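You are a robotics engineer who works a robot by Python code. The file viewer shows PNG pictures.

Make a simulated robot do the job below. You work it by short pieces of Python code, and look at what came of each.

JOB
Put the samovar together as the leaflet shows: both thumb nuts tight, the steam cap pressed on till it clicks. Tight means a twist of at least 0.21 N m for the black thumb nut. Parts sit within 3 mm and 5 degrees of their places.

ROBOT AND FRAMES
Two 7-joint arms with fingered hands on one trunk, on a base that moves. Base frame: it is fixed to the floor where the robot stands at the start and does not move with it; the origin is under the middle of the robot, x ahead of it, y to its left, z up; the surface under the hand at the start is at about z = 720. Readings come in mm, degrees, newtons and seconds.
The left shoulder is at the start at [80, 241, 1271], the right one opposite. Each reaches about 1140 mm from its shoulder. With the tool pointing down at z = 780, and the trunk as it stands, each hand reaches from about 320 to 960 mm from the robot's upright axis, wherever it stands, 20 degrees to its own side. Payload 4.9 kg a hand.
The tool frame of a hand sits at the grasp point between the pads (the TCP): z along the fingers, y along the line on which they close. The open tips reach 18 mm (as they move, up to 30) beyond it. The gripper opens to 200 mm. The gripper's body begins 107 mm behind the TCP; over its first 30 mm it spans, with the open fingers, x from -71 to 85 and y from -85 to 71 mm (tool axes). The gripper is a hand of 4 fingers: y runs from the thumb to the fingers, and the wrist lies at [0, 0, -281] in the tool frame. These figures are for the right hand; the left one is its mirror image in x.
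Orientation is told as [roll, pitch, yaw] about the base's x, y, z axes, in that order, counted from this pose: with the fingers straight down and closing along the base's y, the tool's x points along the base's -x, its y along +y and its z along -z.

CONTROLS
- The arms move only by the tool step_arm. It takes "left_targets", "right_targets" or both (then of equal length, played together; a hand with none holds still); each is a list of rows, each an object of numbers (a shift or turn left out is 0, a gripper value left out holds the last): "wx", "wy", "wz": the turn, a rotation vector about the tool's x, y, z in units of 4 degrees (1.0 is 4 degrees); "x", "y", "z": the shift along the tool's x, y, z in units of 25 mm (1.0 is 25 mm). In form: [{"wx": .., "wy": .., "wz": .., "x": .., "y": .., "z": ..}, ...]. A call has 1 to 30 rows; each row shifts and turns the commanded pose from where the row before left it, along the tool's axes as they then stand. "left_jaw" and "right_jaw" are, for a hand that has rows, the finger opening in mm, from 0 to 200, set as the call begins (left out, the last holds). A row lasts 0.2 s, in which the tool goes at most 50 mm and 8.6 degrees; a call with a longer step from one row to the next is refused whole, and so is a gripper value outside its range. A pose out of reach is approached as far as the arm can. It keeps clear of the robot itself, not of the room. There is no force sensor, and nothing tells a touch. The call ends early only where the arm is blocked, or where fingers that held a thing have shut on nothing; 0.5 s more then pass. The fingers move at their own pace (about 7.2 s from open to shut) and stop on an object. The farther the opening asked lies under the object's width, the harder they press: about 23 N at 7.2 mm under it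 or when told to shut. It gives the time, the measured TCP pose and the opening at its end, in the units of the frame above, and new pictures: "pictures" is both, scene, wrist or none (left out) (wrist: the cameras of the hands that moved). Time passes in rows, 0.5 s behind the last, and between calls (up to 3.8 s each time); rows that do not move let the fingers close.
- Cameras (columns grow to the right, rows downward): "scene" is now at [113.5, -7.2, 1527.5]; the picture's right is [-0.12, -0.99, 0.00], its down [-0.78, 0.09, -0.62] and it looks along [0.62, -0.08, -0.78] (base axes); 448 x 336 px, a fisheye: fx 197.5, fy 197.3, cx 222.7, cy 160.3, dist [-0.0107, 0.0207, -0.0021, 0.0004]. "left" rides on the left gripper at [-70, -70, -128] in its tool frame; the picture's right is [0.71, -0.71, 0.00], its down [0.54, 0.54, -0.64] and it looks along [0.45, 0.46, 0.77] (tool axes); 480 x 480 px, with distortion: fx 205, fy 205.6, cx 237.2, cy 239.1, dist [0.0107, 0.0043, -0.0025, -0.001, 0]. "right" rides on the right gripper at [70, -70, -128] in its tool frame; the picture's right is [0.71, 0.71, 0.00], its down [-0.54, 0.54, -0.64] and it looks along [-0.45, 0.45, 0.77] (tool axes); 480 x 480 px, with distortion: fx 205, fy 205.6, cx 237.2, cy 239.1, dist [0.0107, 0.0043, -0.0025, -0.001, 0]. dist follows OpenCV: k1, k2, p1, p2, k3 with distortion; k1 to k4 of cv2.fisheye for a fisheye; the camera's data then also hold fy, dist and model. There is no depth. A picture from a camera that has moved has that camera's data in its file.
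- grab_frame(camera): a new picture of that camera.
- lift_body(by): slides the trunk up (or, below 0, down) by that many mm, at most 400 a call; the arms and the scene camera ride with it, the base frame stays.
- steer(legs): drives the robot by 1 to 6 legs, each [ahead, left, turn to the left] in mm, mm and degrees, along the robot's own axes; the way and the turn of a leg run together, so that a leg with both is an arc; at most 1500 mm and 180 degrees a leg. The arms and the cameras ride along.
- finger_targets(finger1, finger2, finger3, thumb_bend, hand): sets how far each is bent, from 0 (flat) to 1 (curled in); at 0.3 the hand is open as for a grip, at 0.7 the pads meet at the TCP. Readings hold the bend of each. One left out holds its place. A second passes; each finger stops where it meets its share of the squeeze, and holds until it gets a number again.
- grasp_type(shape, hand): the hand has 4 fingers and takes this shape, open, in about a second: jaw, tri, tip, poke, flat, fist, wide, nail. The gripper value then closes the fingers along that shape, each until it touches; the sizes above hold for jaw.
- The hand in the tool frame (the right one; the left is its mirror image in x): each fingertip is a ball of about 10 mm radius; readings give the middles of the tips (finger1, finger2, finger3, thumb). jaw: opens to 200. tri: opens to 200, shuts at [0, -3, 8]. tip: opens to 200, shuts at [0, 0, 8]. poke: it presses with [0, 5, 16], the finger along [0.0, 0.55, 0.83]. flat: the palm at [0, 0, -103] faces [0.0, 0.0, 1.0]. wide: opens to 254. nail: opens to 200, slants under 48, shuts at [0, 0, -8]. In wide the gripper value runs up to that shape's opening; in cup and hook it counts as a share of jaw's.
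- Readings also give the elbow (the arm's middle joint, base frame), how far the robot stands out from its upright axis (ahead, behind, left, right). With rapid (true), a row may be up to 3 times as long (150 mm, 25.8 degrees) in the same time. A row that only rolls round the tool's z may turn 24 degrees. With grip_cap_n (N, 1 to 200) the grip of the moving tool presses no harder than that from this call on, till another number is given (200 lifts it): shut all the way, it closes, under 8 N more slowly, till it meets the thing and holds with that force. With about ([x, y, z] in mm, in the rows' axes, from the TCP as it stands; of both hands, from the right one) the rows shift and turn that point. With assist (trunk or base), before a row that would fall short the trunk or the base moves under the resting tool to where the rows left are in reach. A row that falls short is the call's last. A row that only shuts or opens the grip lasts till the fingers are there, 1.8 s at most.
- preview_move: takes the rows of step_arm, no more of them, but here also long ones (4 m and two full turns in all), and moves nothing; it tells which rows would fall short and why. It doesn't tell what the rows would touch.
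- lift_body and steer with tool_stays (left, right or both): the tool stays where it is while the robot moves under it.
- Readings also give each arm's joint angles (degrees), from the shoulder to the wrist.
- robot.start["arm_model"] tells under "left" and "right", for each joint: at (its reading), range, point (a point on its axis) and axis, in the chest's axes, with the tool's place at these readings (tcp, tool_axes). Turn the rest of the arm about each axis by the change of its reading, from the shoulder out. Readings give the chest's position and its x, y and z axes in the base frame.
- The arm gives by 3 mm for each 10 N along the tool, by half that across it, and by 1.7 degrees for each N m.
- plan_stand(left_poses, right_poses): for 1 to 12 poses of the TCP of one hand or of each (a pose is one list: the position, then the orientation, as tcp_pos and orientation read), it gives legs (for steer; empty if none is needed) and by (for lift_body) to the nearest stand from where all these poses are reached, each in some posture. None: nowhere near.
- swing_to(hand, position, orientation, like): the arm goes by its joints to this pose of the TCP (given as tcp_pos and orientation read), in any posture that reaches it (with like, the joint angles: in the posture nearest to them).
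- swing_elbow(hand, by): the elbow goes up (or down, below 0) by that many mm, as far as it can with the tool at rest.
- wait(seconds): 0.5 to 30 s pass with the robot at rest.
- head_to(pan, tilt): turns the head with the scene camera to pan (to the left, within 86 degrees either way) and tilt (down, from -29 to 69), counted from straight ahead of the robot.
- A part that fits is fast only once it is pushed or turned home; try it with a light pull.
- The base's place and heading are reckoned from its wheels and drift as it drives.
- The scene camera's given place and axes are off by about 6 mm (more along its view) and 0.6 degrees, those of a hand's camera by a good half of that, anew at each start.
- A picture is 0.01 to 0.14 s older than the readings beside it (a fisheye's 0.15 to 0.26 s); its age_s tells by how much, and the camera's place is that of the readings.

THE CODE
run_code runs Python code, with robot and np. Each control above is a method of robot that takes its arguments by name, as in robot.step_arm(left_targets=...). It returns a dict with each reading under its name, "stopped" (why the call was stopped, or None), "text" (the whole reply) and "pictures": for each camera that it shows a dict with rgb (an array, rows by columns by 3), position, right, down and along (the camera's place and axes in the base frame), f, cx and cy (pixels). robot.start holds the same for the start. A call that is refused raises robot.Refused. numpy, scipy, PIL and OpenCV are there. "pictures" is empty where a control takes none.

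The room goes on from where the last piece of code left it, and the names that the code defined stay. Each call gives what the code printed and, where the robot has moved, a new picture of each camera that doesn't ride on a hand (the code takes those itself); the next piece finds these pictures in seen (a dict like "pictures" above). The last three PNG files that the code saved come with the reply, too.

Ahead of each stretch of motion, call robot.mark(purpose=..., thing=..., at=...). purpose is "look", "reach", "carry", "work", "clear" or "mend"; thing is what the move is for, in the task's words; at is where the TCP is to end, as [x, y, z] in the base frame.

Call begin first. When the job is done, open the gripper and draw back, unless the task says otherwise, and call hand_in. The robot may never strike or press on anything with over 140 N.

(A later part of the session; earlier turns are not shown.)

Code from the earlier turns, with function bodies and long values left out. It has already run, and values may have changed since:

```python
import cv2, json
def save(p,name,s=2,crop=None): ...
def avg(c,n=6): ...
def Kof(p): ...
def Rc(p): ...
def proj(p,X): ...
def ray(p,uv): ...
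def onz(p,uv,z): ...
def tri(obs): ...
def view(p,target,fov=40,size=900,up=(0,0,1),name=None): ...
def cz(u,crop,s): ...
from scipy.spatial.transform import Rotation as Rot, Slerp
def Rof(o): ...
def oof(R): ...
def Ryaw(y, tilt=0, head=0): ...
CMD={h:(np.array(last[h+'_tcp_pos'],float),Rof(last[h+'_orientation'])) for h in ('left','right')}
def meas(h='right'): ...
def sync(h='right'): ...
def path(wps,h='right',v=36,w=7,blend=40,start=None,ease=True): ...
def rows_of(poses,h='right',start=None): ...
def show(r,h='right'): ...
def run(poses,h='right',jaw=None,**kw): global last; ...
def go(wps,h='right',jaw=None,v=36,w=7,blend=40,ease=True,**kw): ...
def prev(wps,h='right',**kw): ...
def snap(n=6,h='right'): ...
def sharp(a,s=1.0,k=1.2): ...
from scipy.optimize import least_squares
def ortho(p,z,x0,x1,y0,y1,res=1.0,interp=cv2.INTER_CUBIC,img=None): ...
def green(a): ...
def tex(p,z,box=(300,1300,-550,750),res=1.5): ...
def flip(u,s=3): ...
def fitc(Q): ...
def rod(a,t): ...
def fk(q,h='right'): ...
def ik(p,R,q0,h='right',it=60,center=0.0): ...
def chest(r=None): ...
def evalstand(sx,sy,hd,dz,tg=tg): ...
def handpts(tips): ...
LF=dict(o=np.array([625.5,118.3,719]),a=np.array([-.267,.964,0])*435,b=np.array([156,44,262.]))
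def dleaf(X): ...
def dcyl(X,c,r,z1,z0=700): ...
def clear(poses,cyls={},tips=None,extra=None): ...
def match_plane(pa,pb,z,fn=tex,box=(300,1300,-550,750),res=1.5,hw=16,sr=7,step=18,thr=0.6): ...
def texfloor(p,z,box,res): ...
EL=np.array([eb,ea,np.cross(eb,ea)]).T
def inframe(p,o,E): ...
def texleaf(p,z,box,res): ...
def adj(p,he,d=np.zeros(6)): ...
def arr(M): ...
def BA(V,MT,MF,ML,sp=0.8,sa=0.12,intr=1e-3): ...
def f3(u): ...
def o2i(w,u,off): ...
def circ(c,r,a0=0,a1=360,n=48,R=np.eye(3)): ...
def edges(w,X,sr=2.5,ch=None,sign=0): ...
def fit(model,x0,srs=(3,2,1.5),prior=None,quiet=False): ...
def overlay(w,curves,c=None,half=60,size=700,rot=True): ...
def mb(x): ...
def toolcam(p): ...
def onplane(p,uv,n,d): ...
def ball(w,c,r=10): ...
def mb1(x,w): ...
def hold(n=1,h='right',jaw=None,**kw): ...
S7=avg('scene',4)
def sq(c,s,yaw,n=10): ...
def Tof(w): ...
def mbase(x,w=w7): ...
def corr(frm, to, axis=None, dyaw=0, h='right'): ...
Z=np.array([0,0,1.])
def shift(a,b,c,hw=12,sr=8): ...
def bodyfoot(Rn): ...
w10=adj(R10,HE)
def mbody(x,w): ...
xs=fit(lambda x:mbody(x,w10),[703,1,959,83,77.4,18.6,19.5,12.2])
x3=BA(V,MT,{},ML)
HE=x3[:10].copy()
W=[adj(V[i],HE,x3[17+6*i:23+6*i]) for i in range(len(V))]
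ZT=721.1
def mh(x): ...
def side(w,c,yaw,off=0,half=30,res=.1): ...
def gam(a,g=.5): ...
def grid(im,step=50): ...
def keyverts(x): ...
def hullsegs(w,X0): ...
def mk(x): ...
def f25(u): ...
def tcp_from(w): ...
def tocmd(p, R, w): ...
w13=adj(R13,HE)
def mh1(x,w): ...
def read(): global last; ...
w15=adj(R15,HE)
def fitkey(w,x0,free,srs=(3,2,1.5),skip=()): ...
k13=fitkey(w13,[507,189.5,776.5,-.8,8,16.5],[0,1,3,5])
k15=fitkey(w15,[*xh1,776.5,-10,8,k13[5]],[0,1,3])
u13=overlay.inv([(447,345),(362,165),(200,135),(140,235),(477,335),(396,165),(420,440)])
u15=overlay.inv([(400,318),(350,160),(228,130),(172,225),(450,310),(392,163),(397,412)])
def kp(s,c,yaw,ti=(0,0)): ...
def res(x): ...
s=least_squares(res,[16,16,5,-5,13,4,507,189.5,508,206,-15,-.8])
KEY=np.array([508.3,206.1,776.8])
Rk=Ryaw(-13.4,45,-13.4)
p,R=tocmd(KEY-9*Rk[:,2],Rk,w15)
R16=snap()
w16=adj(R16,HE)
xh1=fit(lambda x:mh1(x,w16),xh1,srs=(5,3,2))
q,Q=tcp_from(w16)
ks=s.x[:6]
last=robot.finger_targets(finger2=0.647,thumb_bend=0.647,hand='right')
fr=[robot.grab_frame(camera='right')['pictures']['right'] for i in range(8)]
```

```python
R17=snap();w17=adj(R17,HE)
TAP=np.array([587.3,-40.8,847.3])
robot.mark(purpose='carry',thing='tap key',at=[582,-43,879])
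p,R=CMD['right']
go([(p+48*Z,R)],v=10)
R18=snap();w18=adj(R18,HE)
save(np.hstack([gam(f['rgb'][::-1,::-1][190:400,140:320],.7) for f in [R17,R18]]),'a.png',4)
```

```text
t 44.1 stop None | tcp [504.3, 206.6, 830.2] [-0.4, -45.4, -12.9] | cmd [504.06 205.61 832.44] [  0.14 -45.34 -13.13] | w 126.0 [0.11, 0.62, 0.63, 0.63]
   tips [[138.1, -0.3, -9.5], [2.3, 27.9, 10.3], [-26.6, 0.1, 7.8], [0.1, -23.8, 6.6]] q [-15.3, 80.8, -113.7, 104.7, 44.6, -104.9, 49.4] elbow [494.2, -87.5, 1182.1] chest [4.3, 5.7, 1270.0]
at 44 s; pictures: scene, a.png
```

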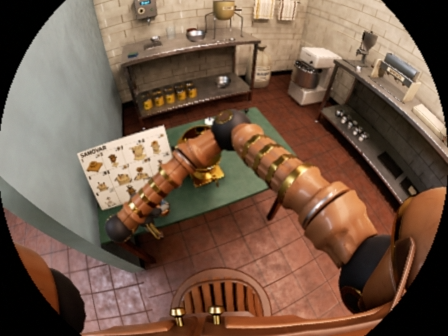

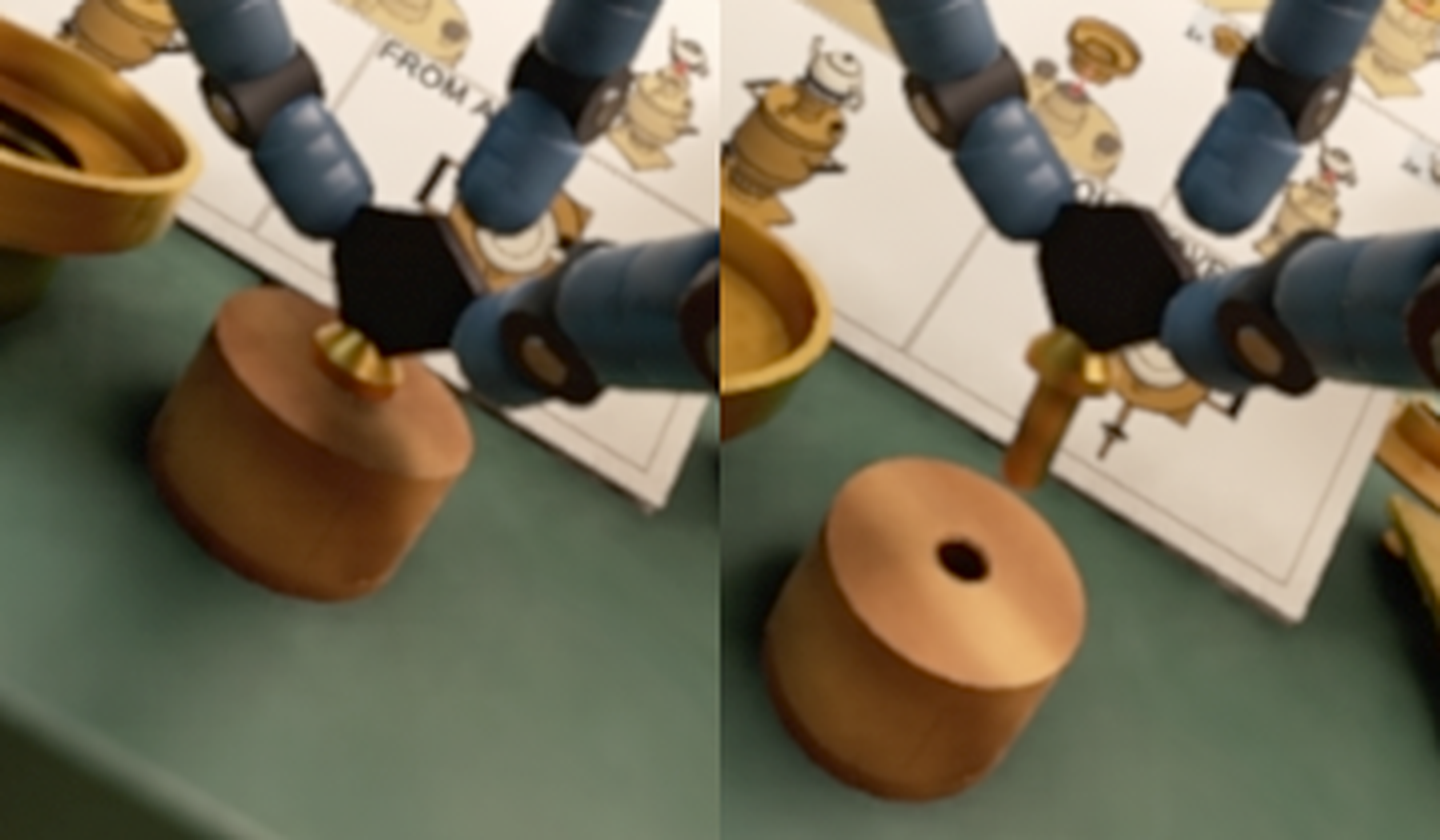

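```python
R18=snap(12);w18=adj(R18,HE)
ims=[gam(overlay(w,[],c=(243,203),half=45,size=720),.55) if False else None for w in ()]
def crop(w,c,half,size,curves=[],g=.6):
    return gam(overlay(w,curves or [np.array([w['position']+w['along']*10+w['right']*30])],c=c,half=half,size=size),g)
save(np.hstack([crop(w,(243,203),45,720) for w in (w17,w18)]),'a.png',1)
```

```text
at 44 s; pictures: a.png
```

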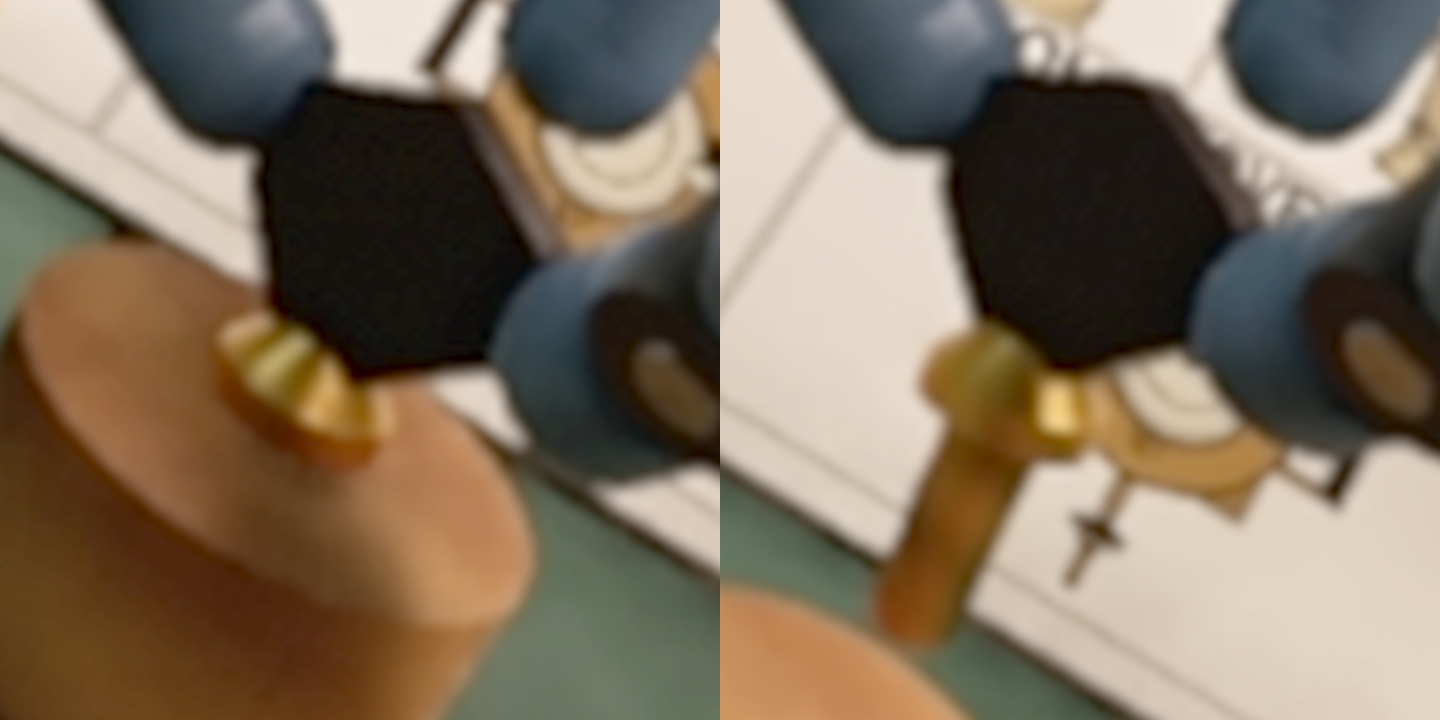

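```python
crop(w17,(243,203),45,720)
a17=overlay.inv([(308,84),(258,178),(455,103),(484,105),(272,303),(358,380),(303,392)]);a18=overlay.inv([(272,80),(227,180),(420,83),(450,88),(262,316),(345,372),(288,395)]);tip18=overlay.inv((192,627))
xh17=fit(lambda x:mh1(x,w17),xh1);Rz0=Rot.from_euler('z',-13.2,degrees=True).as_matrix();c17=np.array([*xh17,776.5])
k17=inframe(w17,c17,Rz0);KP=np.array([onplane(k17,u,(1,0,0),d) for u,d in zip(a17,[-3,-3.5,-3.5,3,-3.5,-3.5,0])]);print(KP)
q17,Q17=tcp_from(w17);kc0=Q17.T@(c17-q17);kR0=Q17.T@Rz0;print('in tool',kc0)
tc=toolcam(R18)
def kpose(x): return kc0+kR0@x[:3],kR0@Rot.from_rotvec(np.radians(x[3:6])).as_matrix()
def res(x):
    c,R=kpose(x);return np.r_[(proj(tc,KP@R.T+c)-a18).ravel()/.4,(proj(tc,c+R@[0,0,-x[6]])[0]-tip18)/.4,(x[:3]-[-1.5,2.1,-.4])/1.0,x[5]/4]
s=least_squares(res,[0,0,0,0,0,0,50]);print(s.x,np.sqrt(np.diag(np.linalg.inv(s.jac.T@s.jac))),s.fun);kx=s.x.copy()
kc,kR=kpose(kx)
FT=np.array([[10,55,-50,31,-17],[26.6,65,-50.6,46.5,-15],[37,74.6,-52.4,55,-18],[65,85,-58,80,-20],[89,91,-63,97,-23],[110,91,-63,104,-25],[138,100,-70,121,-38],[147,104,-76,127,-48]])
def handpts(tips):
    out=[]
    for t,d in zip(np.array(tips),[(1,0),(0,1),(-1,0),(0,-1)]):
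        d=np.array([*d,0.]);r=t@d;f=[np.interp(r,FT[:,0],FT[:,k]) for k in range(1,5)]
        b=d*55+[0,0,-110];k=d*f[0]+[0,0,f[1]];j=d*f[2]+[0,0,f[3]]
        out+=[(*(b+(k-b)*s),14) for s in np.linspace(0,1,6)]+[(*(k+(j-k)*s),12) for s in np.linspace(.25,1,4)]+[(*(j+(t-j)*s),10) for s in (.33,.67,1)]
    out+=[(70,-70,-135,22),(0,0,-135,32),(0,0,-200,50),(0,0,-281,55)]+[(40*np.cos(a),40*np.sin(a),-135,31) for a in np.arange(8)*np.pi/4]
    return np.array(out)
def Rz(a): return Rot.from_euler('z',a,degrees=True).as_matrix()
Rt=Rz(19.5)@kR.T; pt_=TAP+[0,0,24.8]-Rt@kc; print(pt_,oof(Rt))
nb=Rz(19.5)[:,0]
wk=[(pt_-55*nb+[0,25,44],Rt),(pt_+38*Z,Rt)]
SAM=np.array([702.5,0.])
CY=dict(body=(SAM,85,959,850),tube=(SAM,23,1009),tap=(TAP,13,848))
clear(path(wk,v=26,w=5),CY,extra=[(*(kc+kR@[0,0,-46]),5)]);prev(wk+[(pt_,Rt)]);
```

```text
fit [508.44 205.21] n 42 mad 0.31
[[ -3.    16.22   5.48]
 [ -3.5   15.32  -5.78]
 [ -3.5    0.49  13.65]
 [  3.     0.69  13.71]
 [ -3.5    6.26 -15.13]
 [ -3.5   -6.48 -14.95]
 [  0.    -0.46 -21.74]]
in tool [ 0.63 -1.04  8.33]
[-2.28  1.89  0.04 -6.99 -0.02 -0.86 49.73] [0.72 0.38 0.28 0.87 1.6  1.55 0.86] [ 0.11 -1.67 -1.31 -1.71  0.92  0.26  0.63  0.77  1.7   2.33 -1.22 -0.47
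 -2.77 -0.57  1.97  0.92 -0.78 -0.21  0.44 -0.22]
[584.88 -43.35 878.25] [  9.17 -44.54  13.85]
leaf [109, 114, 122, 129, 136, 144, 154, 167, 182, 198, 208, 209, 199, 194]
body [162, 148, 130, 113, 97, 84, 72, 62, 56, 52, 46, 32, 14, 6]
tube [224, 210, 192, 175, 159, 146, 134, 124, 118, 114, 108, 94, 76, 68]
tap [195, 176, 153, 131, 110, 92, 77, 66, 57, 46, 34, 20, 12, 11]
12 every row is in reach
right fingertips at the last pose, as now bent (base frame): [[482.0, -67.0, 788.0], [579.0, -12.0, 873.0], [607.0, -34.0, 891.0], [595.0, -61.0, 871.0]]
at 44 s; pictures: scene
```

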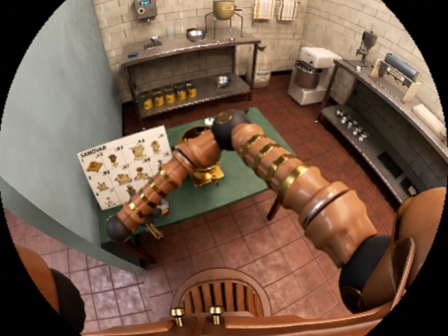

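```python
go([wk[0],(pt_+36*Z,Rt)],v=26,w=5)
R19=snap(10);w19=adj(R19,HE)
def keycurves(w,kc,kR):
    q,Q=tcp_from(w);c=q+Q@kc;R=Q@kR
    return [KP@R.T+c,circ(c+R@[0,0,-50],4.7,n=12,R=R),circ(c+R@[0,0,-24.8],10,n=20,R=R)]
cv_=keycurves(w19,kc,kR)+[circ(TAP,12.2,n=24),circ(TAP,6.5,n=12)]+sq((*SAM,739),149.6,19.5,30)
save(np.hstack([crop(w19,(240,190),150,720,cv_,.8),crop(w19,(245,190),60,720,cv_)]),'a.png',1)
print(cv_[1].mean(0))
```

```text
t 47.3 stop None | tcp [584.5, -41.1, 915.1] [8.7, -44.1, 13.8] | cmd [584.88 -43.35 914.25] [  9.17 -44.54  13.85] | w 126.0 [0.11, 0.62, 0.63, 0.63]
   tips [[138.1, -0.3, -9.5], [2.3, 27.9, 10.3], [-26.6, 0.1, 7.8], [0.1, -23.8, 6.6]] q [34.6, 104.1, -126.3, 139.7, 17.0, -60.4, 28.7] elbow [461.8, -462.1, 1358.9] chest [4.0, 3.0, 1271.2]
[585.92 -37.29 858.08]
at 47 s; pictures: scene, a.png
```

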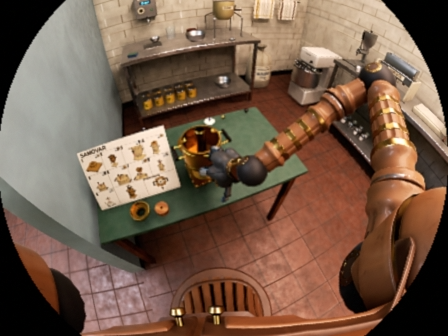

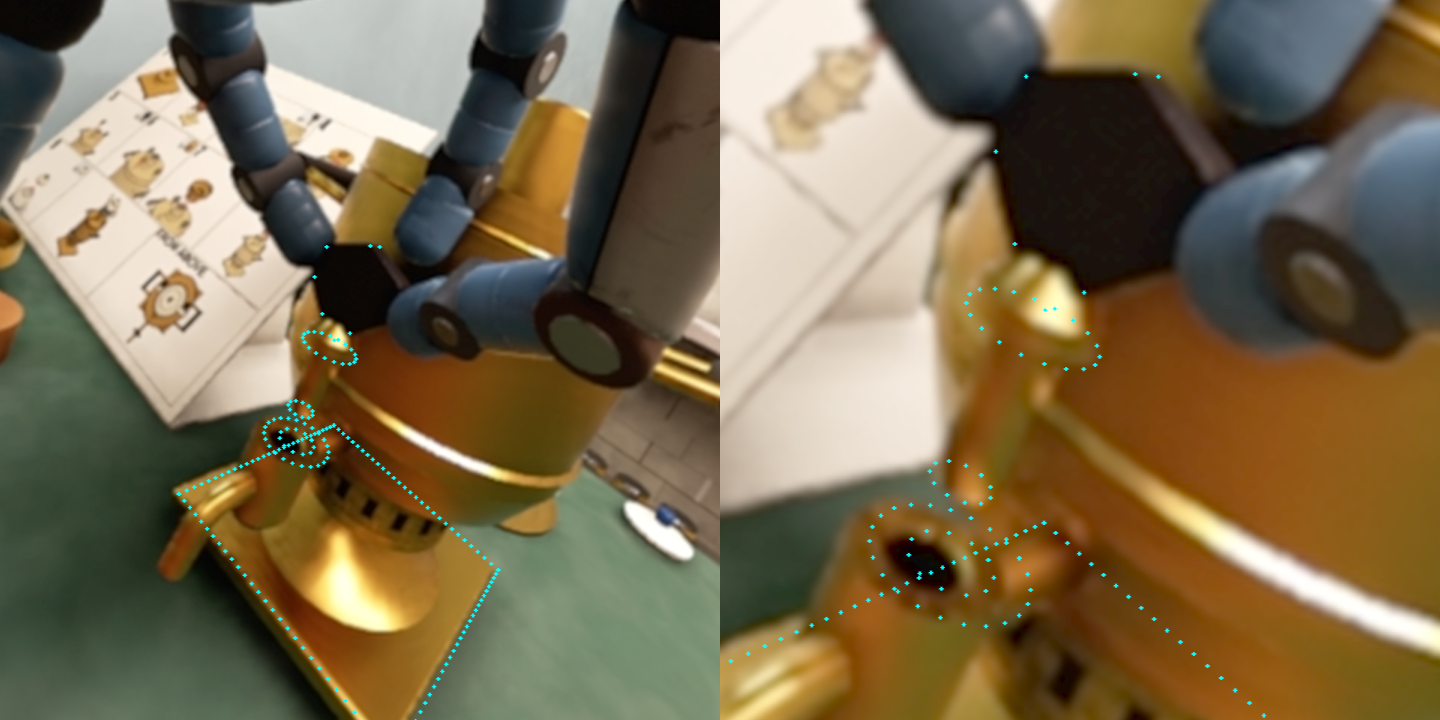

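```python
ELf=EL@Rot.from_rotvec(np.radians([x3[13],x3[14],0])).as_matrix();zL=x3[12]
ETb=Rot.from_rotvec(np.radians([x3[15],x3[16],0])).as_matrix();oT=np.array([700,0,718.5]);zT=x3[10]
REF=[W[i] for i in (0,1,3,4,5,6,7)];REFL=[W[1],W[2],W[6]]
def register(Rn,pts=(),leaf=True,d0=np.zeros(6),sp=2.,sa=.25,quiet=False,thr=.65):
    w=adj(Rn,HE,d0);X=[];U=[];nt=0
    for ref in REF:
        for a,b,c,_ in match_plane(ref,w,ZT,thr=thr): X.append(ETb@onz(inframe(ref,oT,ETb),a,zT)+oT);U.append(b)
    nt=len(X)
    if leaf:
        for ref in REFL:
            for a,b,c,_ in match_plane(inframe(ref,LF['o'],ELf),inframe(w,LF['o'],ELf),zL,texleaf,(-20,320,-20,450),1.5,hw=12,sr=6,step=16,thr=.8): X.append(ELf@onz(inframe(ref,LF['o'],ELf),a,zL)+LF['o']);U.append(b)
    nl=len(X)-nt;sg=[.6]*len(X)
    for x,u in pts: X.append(x);U.append(u);sg.append(.35)
    if not X: print('no matches');return w
    X=np.array(X);U=np.array(U);sg=np.array(sg)[:,None]
    def res(d):
        e=((proj(adj(Rn,HE,d),X)-U)/sg).ravel();return np.r_[np.sign(e)*np.sqrt(np.log1p(e**2)),(d-d0)/np.r_[[sp]*3,[sa]*3]]
    s=least_squares(res,d0);w=adj(Rn,HE,s.x);w['d']=s.x;e=proj(w,X)-U
    if not quiet: print('reg table',nt,'leaf',nl,'d',s.x,'sd',np.sqrt(np.diag(np.linalg.inv(s.jac.T@s.jac))),'mad',round(np.median(np.abs(e)),2),e[nt+nl:].ravel())
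    return w
w19=register(R19)
def mtap(x,w): return [(w,circ(x[:3],6.3,n=24),(1,1,0),1)]
crop(w19,(245,190),60,720);uh=overlay.inv((201,564))
print('tap',tri([(w19,uh),(W[6],f25((813,627))),(W[9],proj(w10,[xs[0]-122.3*np.cos(np.radians(xs[6])),xs[1]-122.3*np.sin(np.radians(xs[6])),xs[2]-110.6])[0])]),onz(w19,uh,847.3))
cv_=[circ(TAP,12.2,n=24),circ(TAP,6.5,n=12)]+sq((*SAM,739),149.6,19.5,30)
save(np.hstack([crop(w19,(240,190),150,720,cv_,.8),crop(dict(w19,rgb=sharp(w19['rgb'])),(243,203),45,720,g=.8)]),'a.png',1)
```

```text
reg table 56 leaf 163 d [ 2.54 -1.76  0.98  0.04  0.09  0.11] sd [0.39 0.32 0.6  0.05 0.07 0.04] mad 0.06 []
tap (array([585.99, -41.17, 847.18]), [array([-0.6,  0.1]), array([ 0.6, -0. ]), array([-0.4, -0.6])]) [585.24 -41.43 847.3 ]
at 47 s; pictures: a.png
```

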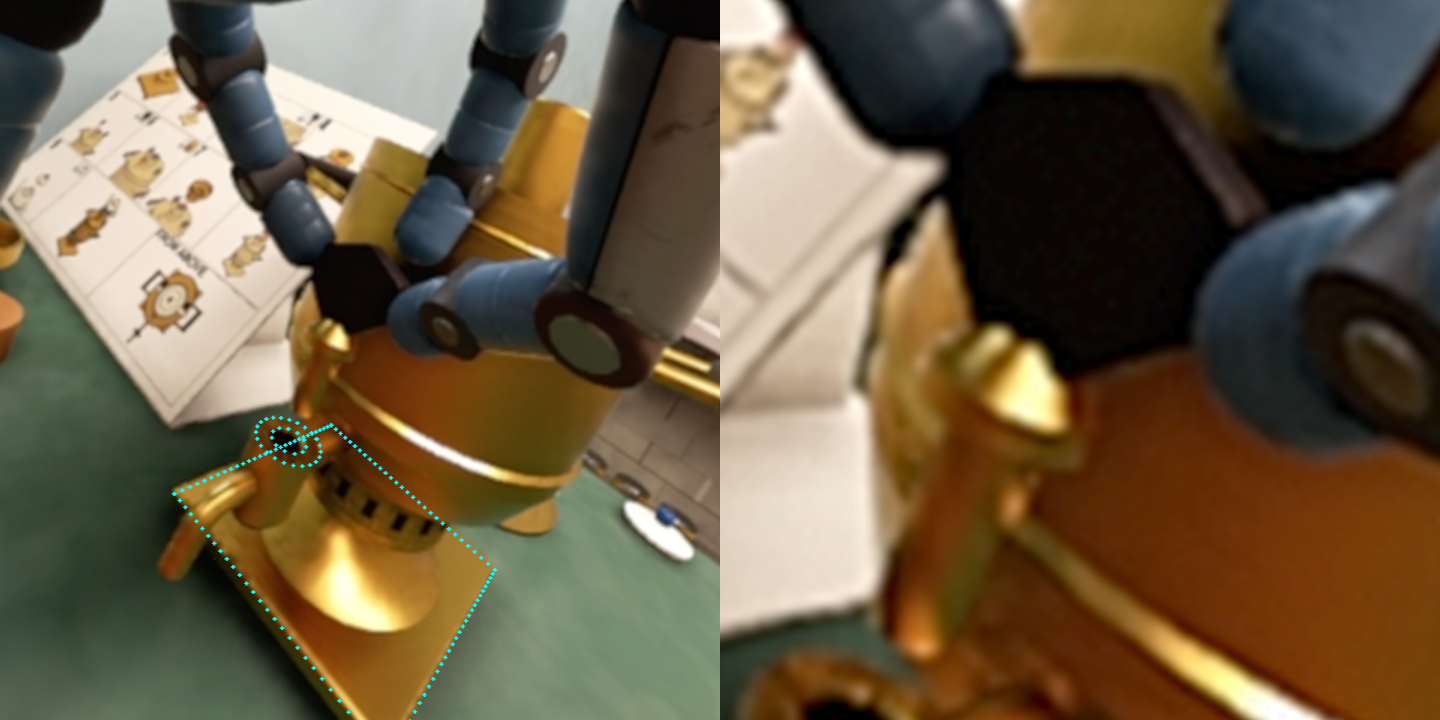

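```python
TAP=np.array([585.7,-41.3,847.2])
crop(w19,(243,203),45,720)
a18=overlay.inv([(278,79),(232,182),(424,85),(456,90),(265,320),(350,374),(291,402)]);tip18=overlay.inv((196,632))
s=least_squares(res,[0,0,0,0,0,0,50]);print(s.x);kc,kR=kpose(s.x)
q,Q=tcp_from(w19);end=q+Q@(kc+kR@[0,0,-50]);ax=Q@kR[:,2];yw=np.degrees(np.arctan2(*(Q@kR[:,0])[[1,0]]));print(end,ax,yw)
p,R=corr(end,TAP+3*Z,ax,19.5-yw);print(p,oof(R))
go([(p,R)],v=5,w=2)
R20=snap(10);w20=register(R20)
cv_=keycurves(w20,kc,kR)+[circ(TAP,6.5,n=12)];print(cv_[1][:-1].mean(0))
save(np.hstack([crop(w20,(243,198),50,720,cv_),crop(dict(w20,rgb=sharp(w20['rgb'])),(243,198),50,720,g=.8)]),'a.png',1)
```

```text
[-2.49  1.2   0.25 -7.44  0.81 -1.68 49.41]
[587.17 -40.27 859.12] [0.02 0.02 1.  ] 18.556976324946284
[582.47 -45.49 905.21] [ 10.33 -45.82  13.96]
t 48.3 stop None | tcp [583.2, -43.5, 905.4] [9.8, -45.6, 14.0] | cmd [582.47 -45.49 905.21] [ 10.33 -45.82  13.96] | w 126.0 [0.11, 0.62, 0.63, 0.63]
   tips [[138.1, -0.3, -9.5], [2.3, 27.9, 10.3], [-26.6, 0.1, 7.8], [0.1, -23.8, 6.6]] q [35.8, 101.9, -127.8, 139.6, 12.5, -60.6, 28.6] elbow [458.1, -471.5, 1338.7] chest [4.1, 2.6, 1271.2]
reg table 60 leaf 153 d [ 1.86 -0.59  1.48  0.06  0.14  0.18] sd [0.41 0.37 0.64 0.06 0.08 0.04] mad 0.08 []
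[586.01 -41.49 849.33]
at 48 s; pictures: scene, a.png
```

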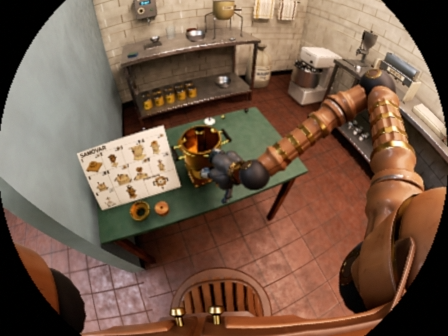

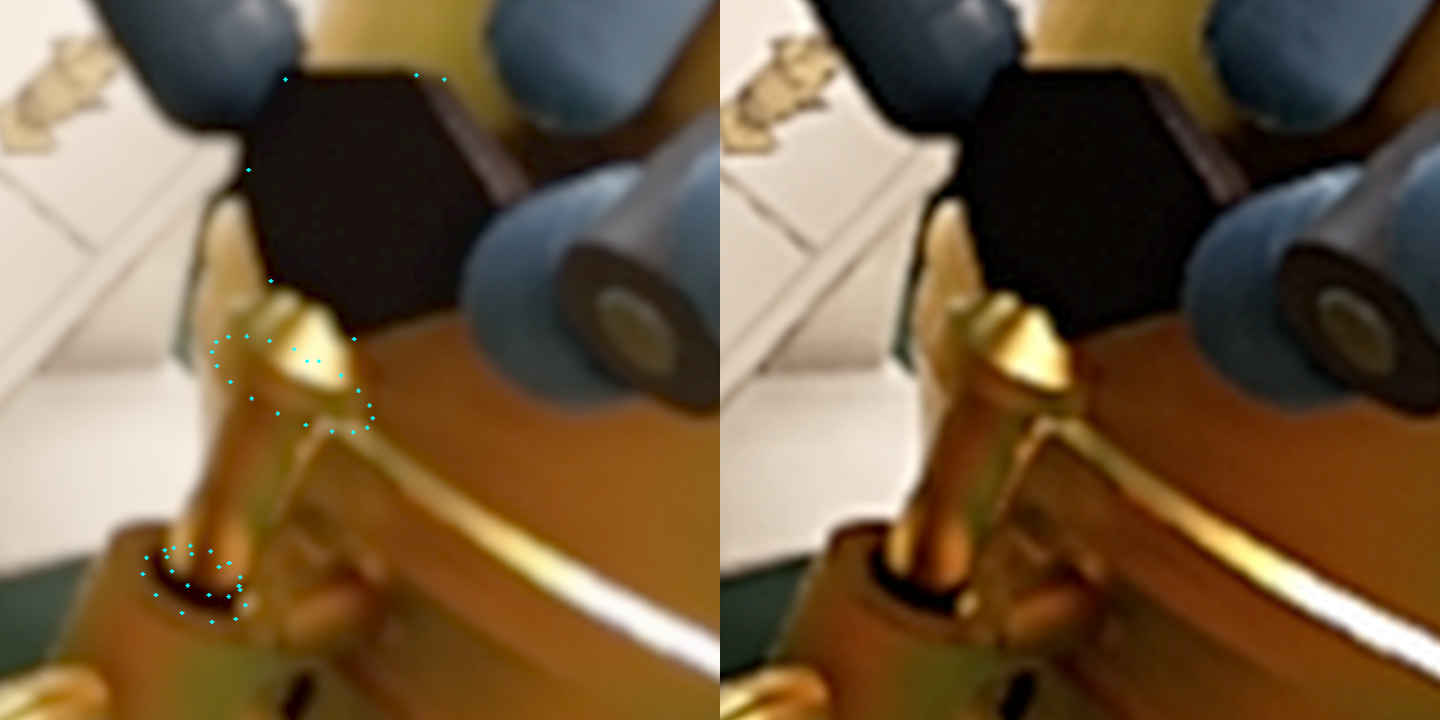

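```python
p,R=CMD['right']
go([(p-9*Z,R)],v=6)
Ra=snap(3); kpts=[(240,228),(250,200)]
sh=[shift(R20,Ra,c,hw=9,sr=6) for c in kpts];print(sh)
if np.abs(np.array(sh)[:,:2]).max()<2.0:
    go([(p-26.5*Z,R)],v=6)
R21=snap(8);w21=register(R21)
cv_=keycurves(w21,kc,kR);print(cv_[1][:-1].mean(0))
ideal=[KP@Rz(19.5).T+TAP+24.8*Z]
save(np.hstack([crop(adj(Ra,HE),(243,198),50,720),crop(w21,(243,198),50,720,ideal)]),'a.png',1)
```

```text
t 49.3 stop None | tcp [581.0, -43.4, 896.1] [9.8, -45.6, 14.0] | cmd [582.47 -45.49 896.21] [ 10.33 -45.82  13.96] | w 126.0 [0.11, 0.62, 0.63, 0.63]
   tips [[138.1, -0.3, -9.5], [2.3, 27.9, 10.3], [-26.6, 0.1, 7.8], [0.1, -23.8, 6.6]] q [35.8, 100.6, -128.6, 139.0, 11.4, -60.8, 28.4] elbow [457.9, -474.4, 1327.8] chest [4.1, 2.8, 1271.2]
[array([0., 0., 1.]), array([0.  , 0.  , 0.98])]
t 50.6 stop None | tcp [580.0, -43.7, 878.3] [9.8, -45.6, 14.0] | cmd [582.47 -45.49 878.71] [ 10.33 -45.82  13.96] | w 126.0 [0.11, 0.62, 0.63, 0.63]
   tips [[138.1, -0.3, -9.5], [2.3, 27.9, 10.3], [-26.6, 0.1, 7.8], [0.1, -23.8, 6.6]] q [35.7, 98.3, -130.0, 137.9, 9.3, -61.3, 28.1] elbow [460.6, -475.8, 1309.6] chest [4.0, 2.8, 1271.2]
reg table 49 leaf 123 d [1.33 0.14 0.6  0.04 0.12 0.08] sd [0.4  0.37 0.65 0.06 0.08 0.04] mad 0.07 []
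[585.05 -42.78 823.  ]
at 51 s; pictures: scene, a.png
```

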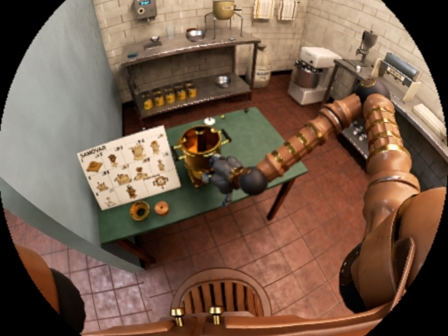

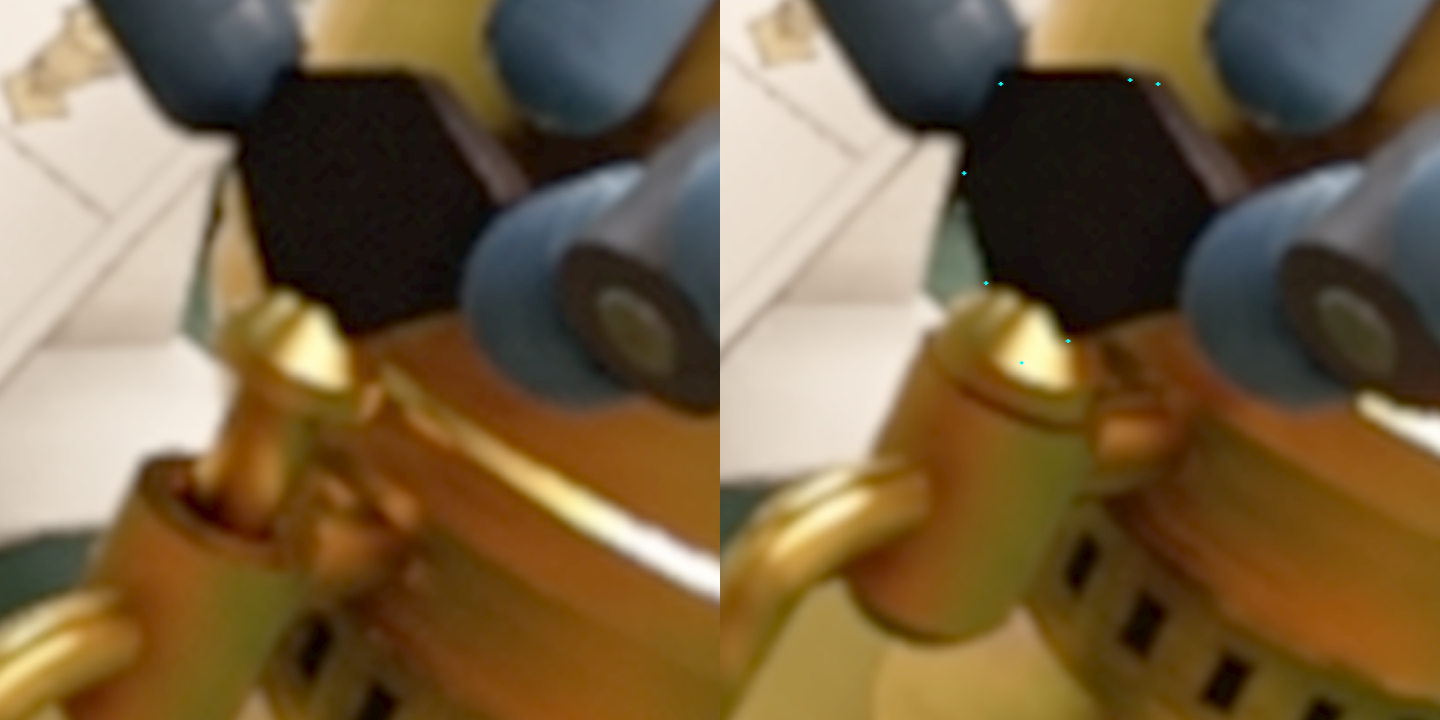

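```python
p,R=CMD['right']
go([(p+[.4,.8,-1.5],R)],v=6)
robot.mark(purpose='clear',thing='tap key',at=[545,-56,925])
last=robot.finger_targets(finger2=0.595,thumb_bend=0.595,hand='right'); show(last)
avg('right',3)
R22=snap(8);w22=register(R22)
save(np.hstack([crop(w22,(240,208),42,720,[kp(ks,TAP+24.8*Z,19.5)]),crop(w16,(240,208),42,720,[kp(ks,(508.54,205.21,776.5),-13.3)])]),'a.png',1)
print('nut2',onz(S7,cz((866,185),(150,90),9),738)-onz(S7,cz((657,240),(150,90),9),730)+[1105,-145,0])
tg=dict(lid=(912,60,735),nut=(671,-289,750),nut2=(1165,-345,750),sL=(697,65,985),sR=(740,-54,985),vent=(648,-19,980),cap=(1105,-145,735),crown=(483,295,760),pot=(905,345,780),top=(702,0,1130),potlid=(1078,-56,745))
evalstand(193,-47,25,0,tg)
```

```text
t 51.1 stop None | tcp [580.6, -43.4, 877.2] [9.8, -45.6, 14.0] | cmd [582.87 -44.69 877.21] [ 10.33 -45.82  13.96] | w 126.0 [0.11, 0.62, 0.63, 0.63]
   tips [[138.1, -0.3, -9.5], [2.3, 27.9, 10.3], [-26.6, 0.1, 7.8], [0.1, -23.8, 6.6]] q [35.5, 98.1, -130.1, 137.8, 9.2, -61.4, 28.1] elbow [463.2, -474.7, 1306.7] chest [3.8, 2.6, 1271.3]
t 52.1 stop None | tcp [582.3, -44.0, 875.8] [9.8, -45.6, 14.0] | cmd [582.87 -44.69 877.21] [ 10.33 -45.82  13.96] | w 128.8 [0.11, 0.59, 0.63, 0.59]
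   tips [[138.1, -0.3, -9.5], [1.2, 37.1, 9.6], [-26.6, 0.1, 7.8], [0.0, -37.0, 8.7]] q [35.5, 98.0, -130.1, 137.6, 9.2, -61.3, 28.1] elbow [461.2, -473.1, 1304.4] chest [4.0, 2.8, 1271.2]
reg table 48 leaf 126 d [ 2.17 -1.42  0.62 -0.    0.16  0.04] sd [0.38 0.36 0.62 0.06 0.08 0.04] mad 0.06 []
nut2 [1143.87 -303.96    8.  ]
stand 193 -47 25 0 shoulder [ 364.58 -235.11 1271.  ]
   lid 621 err 0 [  42.   71. -103.   89.   71.  -77.   11.] elbow [ 779. -319. 1119.] margin 38.0
   nut 311 err 0 [  91.   90. -133.  137.   56.  -63.   14.] elbow [ 572. -632. 1242.] margin 10.0
   nut2 807 err 0 [ 51.  73. -91.  36.  80. -76. -53.] elbow [ 766. -385. 1138.] margin 34.0
   sL 447 err 0 [ 43.  94. -93. 129.  91. -85.  45.] elbow [ 801. -335. 1299.] margin 18.0
   sR 416 err 0 [ 62.  94. -93. 133.  91. -85.  32.] elbow [ 748. -467. 1300.] margin 14.0
   vent 356 err 0 [ 53.  94. -94. 142.  90. -85.  49.] elbow [ 777. -412. 1298.] margin 5.0
   cap 745 err 0 [ 48.  71. -96.  59.  76. -76. -26.] elbow [ 769. -363. 1125.] margin 39.0
   crown 543 err 0 [   0.   73. -107.  105.   69.  -79.   69.] elbow [ 735.  -22. 1133.] margin 36.0
   pot 792 err 0 [  2.  74. -92.  48.  79. -78.   7.] elbow [ 744.  -26. 1151.] margin 37.0
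   top 411 err 0 [ 54. 102. -75. 131. 109. -93.  39.] elbow [ 766. -408. 1375.] margin 16.0
   potlid 735 err 0 [ 43.  72. -96.  63.  76. -77. -17.] elbow [ 781. -326. 1129.] margin 38.0
at 52 s; pictures: scene, a.png
```

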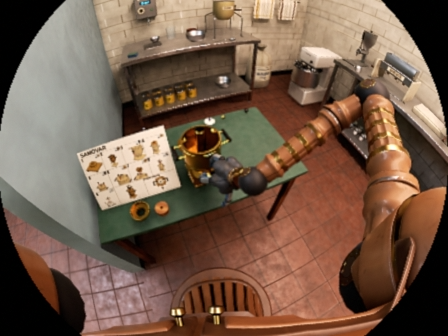

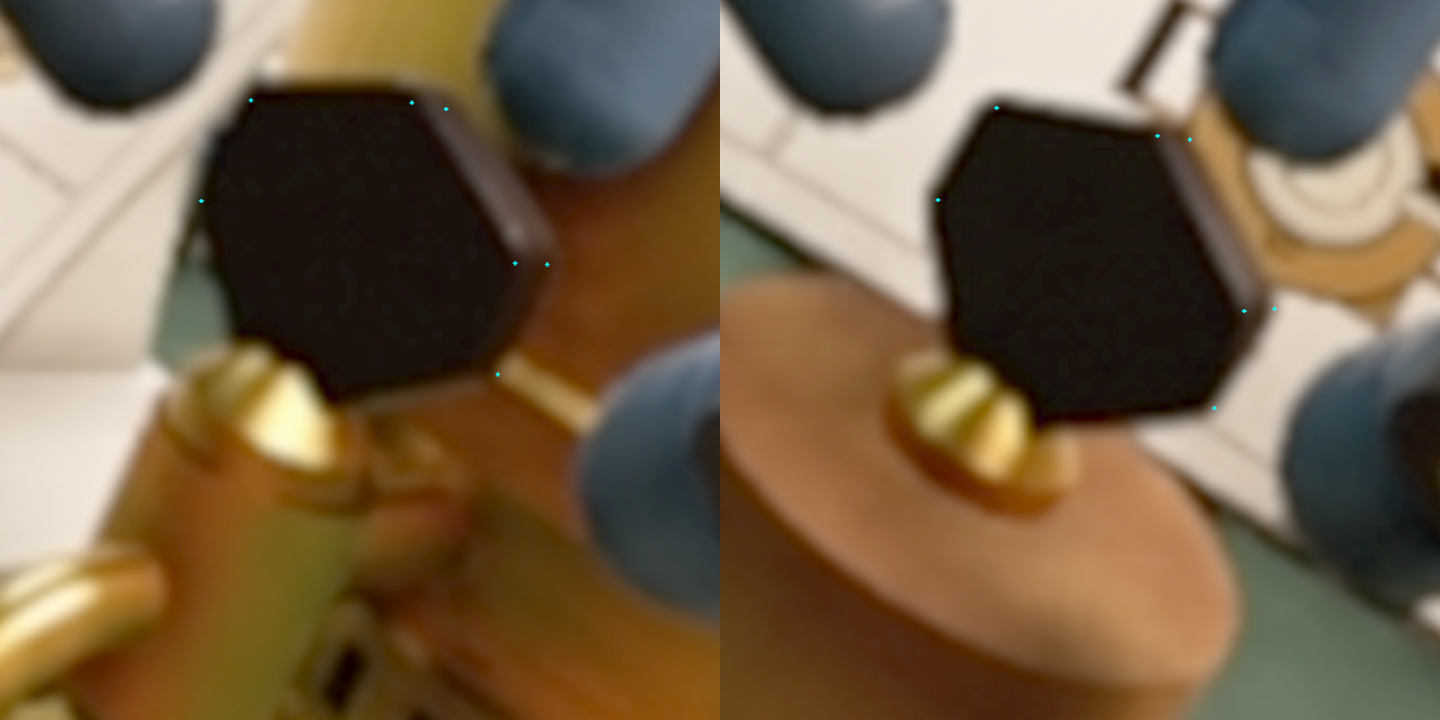

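```python
p,R=CMD['right']
CY=dict(body=(SAM,85,959,850),tube=(SAM,23,1009),key=(TAP,5,887))
wa=[(p+30*Z,R),(p+62*Z-45*nb,R)]
wb=[((535,-95,1000),Ryaw(-25,20,0)),((560,-150,1065),Ryaw(-70))]
pa=path(wa,v=18,blend=10);clear(pa,CY)
clear(path(wb,start=pa[-1]),CY,tips=[[110,0,8],[0,47,8],[-47,0,8],[0,-47,8]]);prev(wa+wb);
```

```text
leaf [178, 184, 193, 207, 221, 232, 238]
body [8, 8, 13, 25, 38, 48, 53]
tube [70, 70, 75, 87, 100, 110, 115]
key [8, 17, 25, 31, 41, 50, 55]
leaf [238, 242, 247, 251, 256, 261, 267, 273, 280, 285, 292, 301, 310, 318, 317, 317]
body [41, 43, 48, 54, 61, 67, 67, 68, 71, 76, 81, 88, 96, 105, 113, 117]
tube [101, 103, 106, 110, 115, 121, 122, 116, 112, 110, 110, 112, 118, 125, 133, 137]
key [65, 72, 76, 81, 86, 92, 98, 105, 113, 122, 132, 143, 155, 161, 166, 169]
19 every row is in reach
right fingertips at the last pose, as now bent (base frame): [[512.0, -17.0, 1074.0], [593.0, -134.0, 1056.0], [568.0, -173.0, 1057.0], [524.0, -160.0, 1057.0]]
at 52 s; pictures: scene
```

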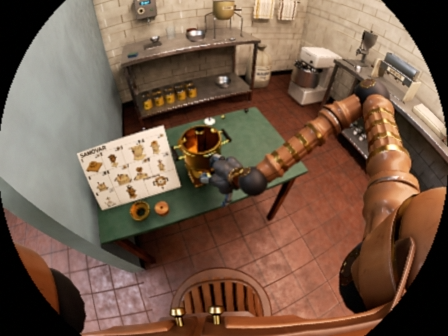

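```python
run(pa)
robot.mark(purpose='reach',thing='lid',at=[912,60,745])
go(wb,jaw=80,w=8)
R23=snap(8);w23=register(R23);S23=avg('scene',6)
im=ortho(w23,880,545,625,-80,0,.125)[0].copy()
for s_ in (-4,4):
    a=TAP+Rz(19.5)@[s_,-30,0];b=TAP+Rz(19.5)@[s_,30,0];cv2.line(im,(int(-a[1]*8),int((625-a[0])*8)),(int(-b[1]*8),int((625-b[0])*8)),(0,255,255),1)
save(np.hstack([crop(w23,(240,200),200,640,g=.8),gam(im,.6)]),'a.png',1.2)
```

```text
t 54.0 stop None | tcp [542.9, -56.5, 936.4] [9.7, -45.4, 14.0] | cmd [540.45 -59.71 939.21] [ 10.33 -45.82  13.96] | w 128.8 [0.11, 0.59, 0.63, 0.59]
   tips [[138.1, -0.3, -9.5], [1.2, 37.1, 9.6], [-26.6, 0.1, 7.8], [0.0, -37.0, 8.7]] q [38.3, 105.0, -126.2, 147.0, 13.3, -64.0, 29.7] elbow [444.3, -487.9, 1362.2] chest [3.9, 2.7, 1270.9]
t 57.2 stop None | tcp [560.9, -145.8, 1063.2] [-0.3, -0.2, -70.2] | cmd [ 560. -150. 1065.] [  0.   0. -70.] | w 81.4 [0.54, 0.54, 0.54, 0.54]
   tips [[49.9, 0.7, 8.3], [0.0, 49.5, 7.8], [-50.0, -0.5, 7.9], [0.5, -50.0, 7.8]] q [47.2, 108.5, -91.4, 121.5, 105.2, -79.5, 53.0] elbow [399.9, -523.1, 1415.5] chest [3.8, 2.6, 1271.5]
reg table 164 leaf 8 d [ 0.49 -0.1  -0.47 -0.12 -0.07  0.2 ] sd [1.04 0.89 0.53 0.09 0.13 0.04] mad 0.08 []
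at 57 s; pictures: scene, a.png
```

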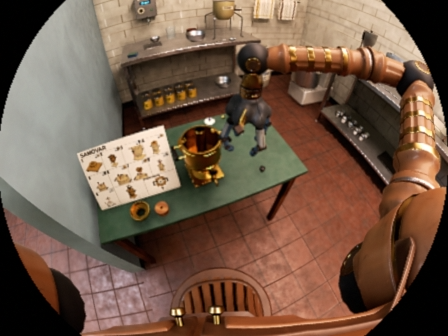

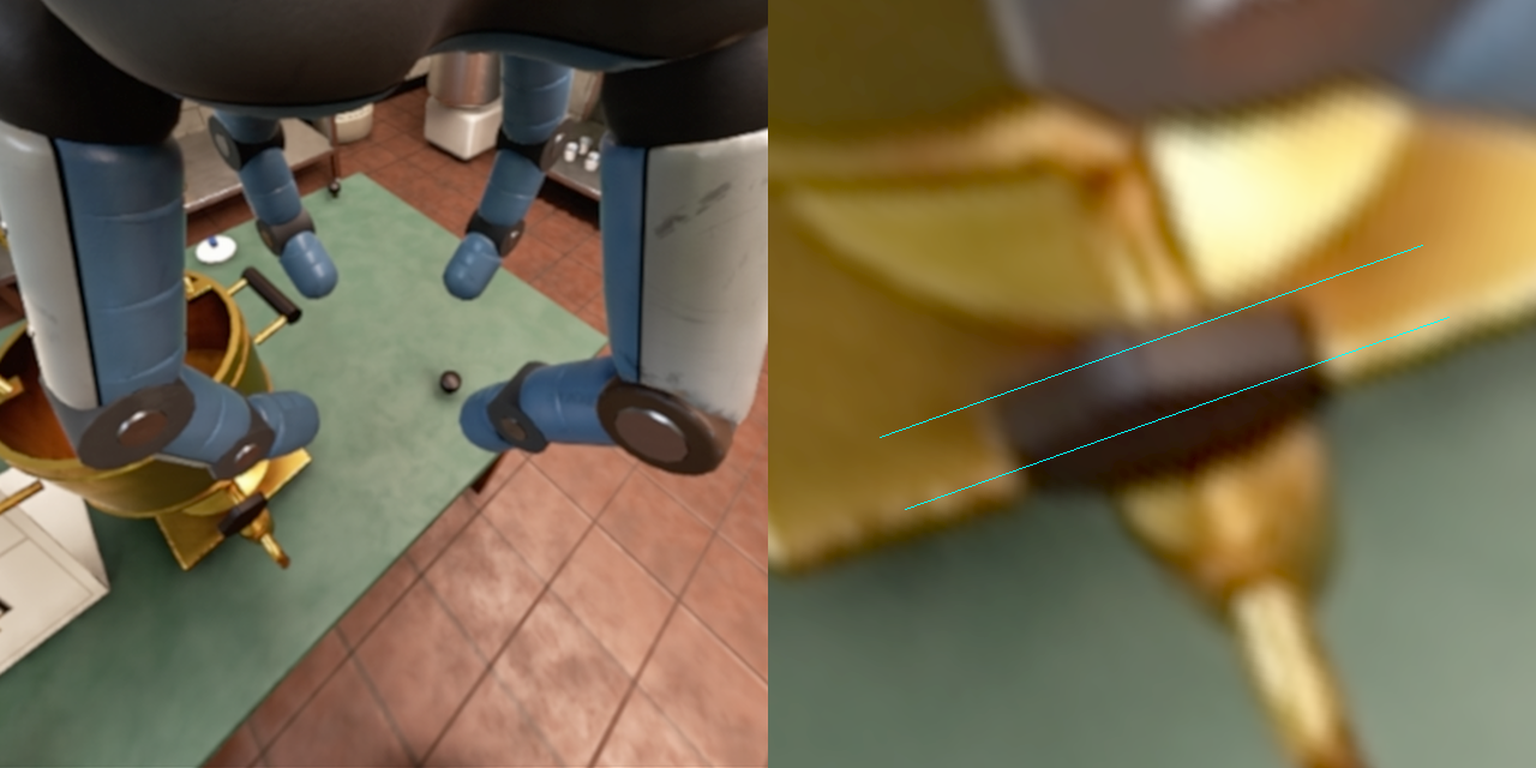

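```python
def keyverts(x):
    cx,cy,cz_,yaw,th,hw=x[:6]
    pr=[(0,13.5),(hw,5.6),(hw,-5.8),(6,-15.3),(-6,-15.3),(-hw,-5.8),(-hw,5.6)]
    Rr=Rot.from_euler('z',yaw,degrees=True).as_matrix()
    if len(x)>6: Rr=Rr@Rot.from_euler('xy',x[6:8],degrees=True).as_matrix()
    return np.array([(s*th/2,a,b) for s in(-1,1) for a,b in pr])@Rr.T+[cx,cy,cz_]
for y0 in (14,19.5,25): k23=fitkey(w23,[*(TAP+25.3*Z),y0,7.5,16.3],[0,1,3,4,5],srs=(2,1.5,1,1))
k22=fitkey(w22,[*(TAP+25.3*Z),19.5,7.5,16.3],[1,2,3],srs=(3,2,1.5))
k16=fitkey(w16,[508.5,205.2,776.5,-13.3,7.5,16.3],[1,2,3],srs=(3,2,1.5))
def ml(x):
    cx,cy,z,r,zc,ri=x
    return [(W[0],circ((cx,cy,z),r),(1,-1,0),-1),(W[1],circ((cx,cy,z),r),(1,-1,0),-1),(W[3],circ((cx,cy,z),r),(1,-1,0),-1),(W[4],circ((cx,cy,z),r,-200,50),(1,-1,0),-1)]+[(W[i],circ((cx,cy,zc),ri,a-80,a+80,16),(1,0,0),1) for i,a in ((0,228),(1,195),(3,197),(4,235))]
xl=fit(ml,[912,59,724,83,746,23],srs=(4,3,2,1.5))
H1=tri([(W[0],flip((713,677))),(W[1],cz((458,527),(0,0),2.5)),(W[3],f3((654,376))),(W[4],f3((329,751)))]);H2=tri([(W[0],flip((728,603))),(W[1],cz((495,600),(0,0),2.5)),(W[3],f3((560,286))),(W[4],f3((222,631)))]);VT=tri([(W[0],flip((656,631))),(W[3],f3((507,373))),(W[4],f3((133,804)))])
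print(H1,H2,VT,sep='\n');d=H2[0]-H1[0];print(np.linalg.norm(d),np.degrees(np.arctan2(d[1],d[0]))-90)
crop(w23,(240,200),200,640);print('nut2',onz(w23,overlay.inv(np.array([335,185])/1.2),745),'nut1',tri([(w23,overlay.inv(np.array([451,381])/1.2)),(W[0],flip((806,1033))),(W[4],f3((949,995)))]))
save(np.hstack([gam(overlay(w23,[keyverts(k23)],half=22,size=500),.6)]+[overlay(W[i],[m[1] for m in ml(xl) if m[0] is W[i]],c=xl[:3],half=55,size=500) for i in (3,4)]),'a.png',1)
```

```text
fit [586.96 -39.85  18.15   9.53  17.2 ] n 57 mad 0.09
fit [586.14 -40.19  18.63   7.8   17.25] n 57 mad 0.11
fit [586.14 -40.24  18.66   7.74  17.31] n 57 mad 0.11
fit [-41.5  872.    28.54] n 40 mad 0.19
fit [204.8  775.84   2.02] n 53 mad 0.24
fit [910.53  58.81 724.93  83.28 747.02  22.35] n 254 mad 0.13
(array([871.48,   6.22, 725.81]), [array([ 0.1, -0.4]), array([0.1, 0.2]), array([-0. ,  0.4]), array([0. , 0.1])])
(array([971.44,  82.8 , 725.32]), [array([ 0., -0.]), array([ 0.1, -0.3]), array([0. , 0.5]), array([-0. ,  0.1])])
(array([875.85, 104.6 , 727.49]), [array([0.3, 0. ]), array([0.2, 0.3]), array([-1.1,  0.5])])
125.92451749686812 -52.544854796758976
nut2 [1156.63 -308.53  745.  ] nut1 (array([ 672.25, -288.19,  745.75]), [array([0.4, 0.2]), array([ 0.2, -0.4]), array([-0.3,  0.1])])
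at 57 s; pictures: a.png
```

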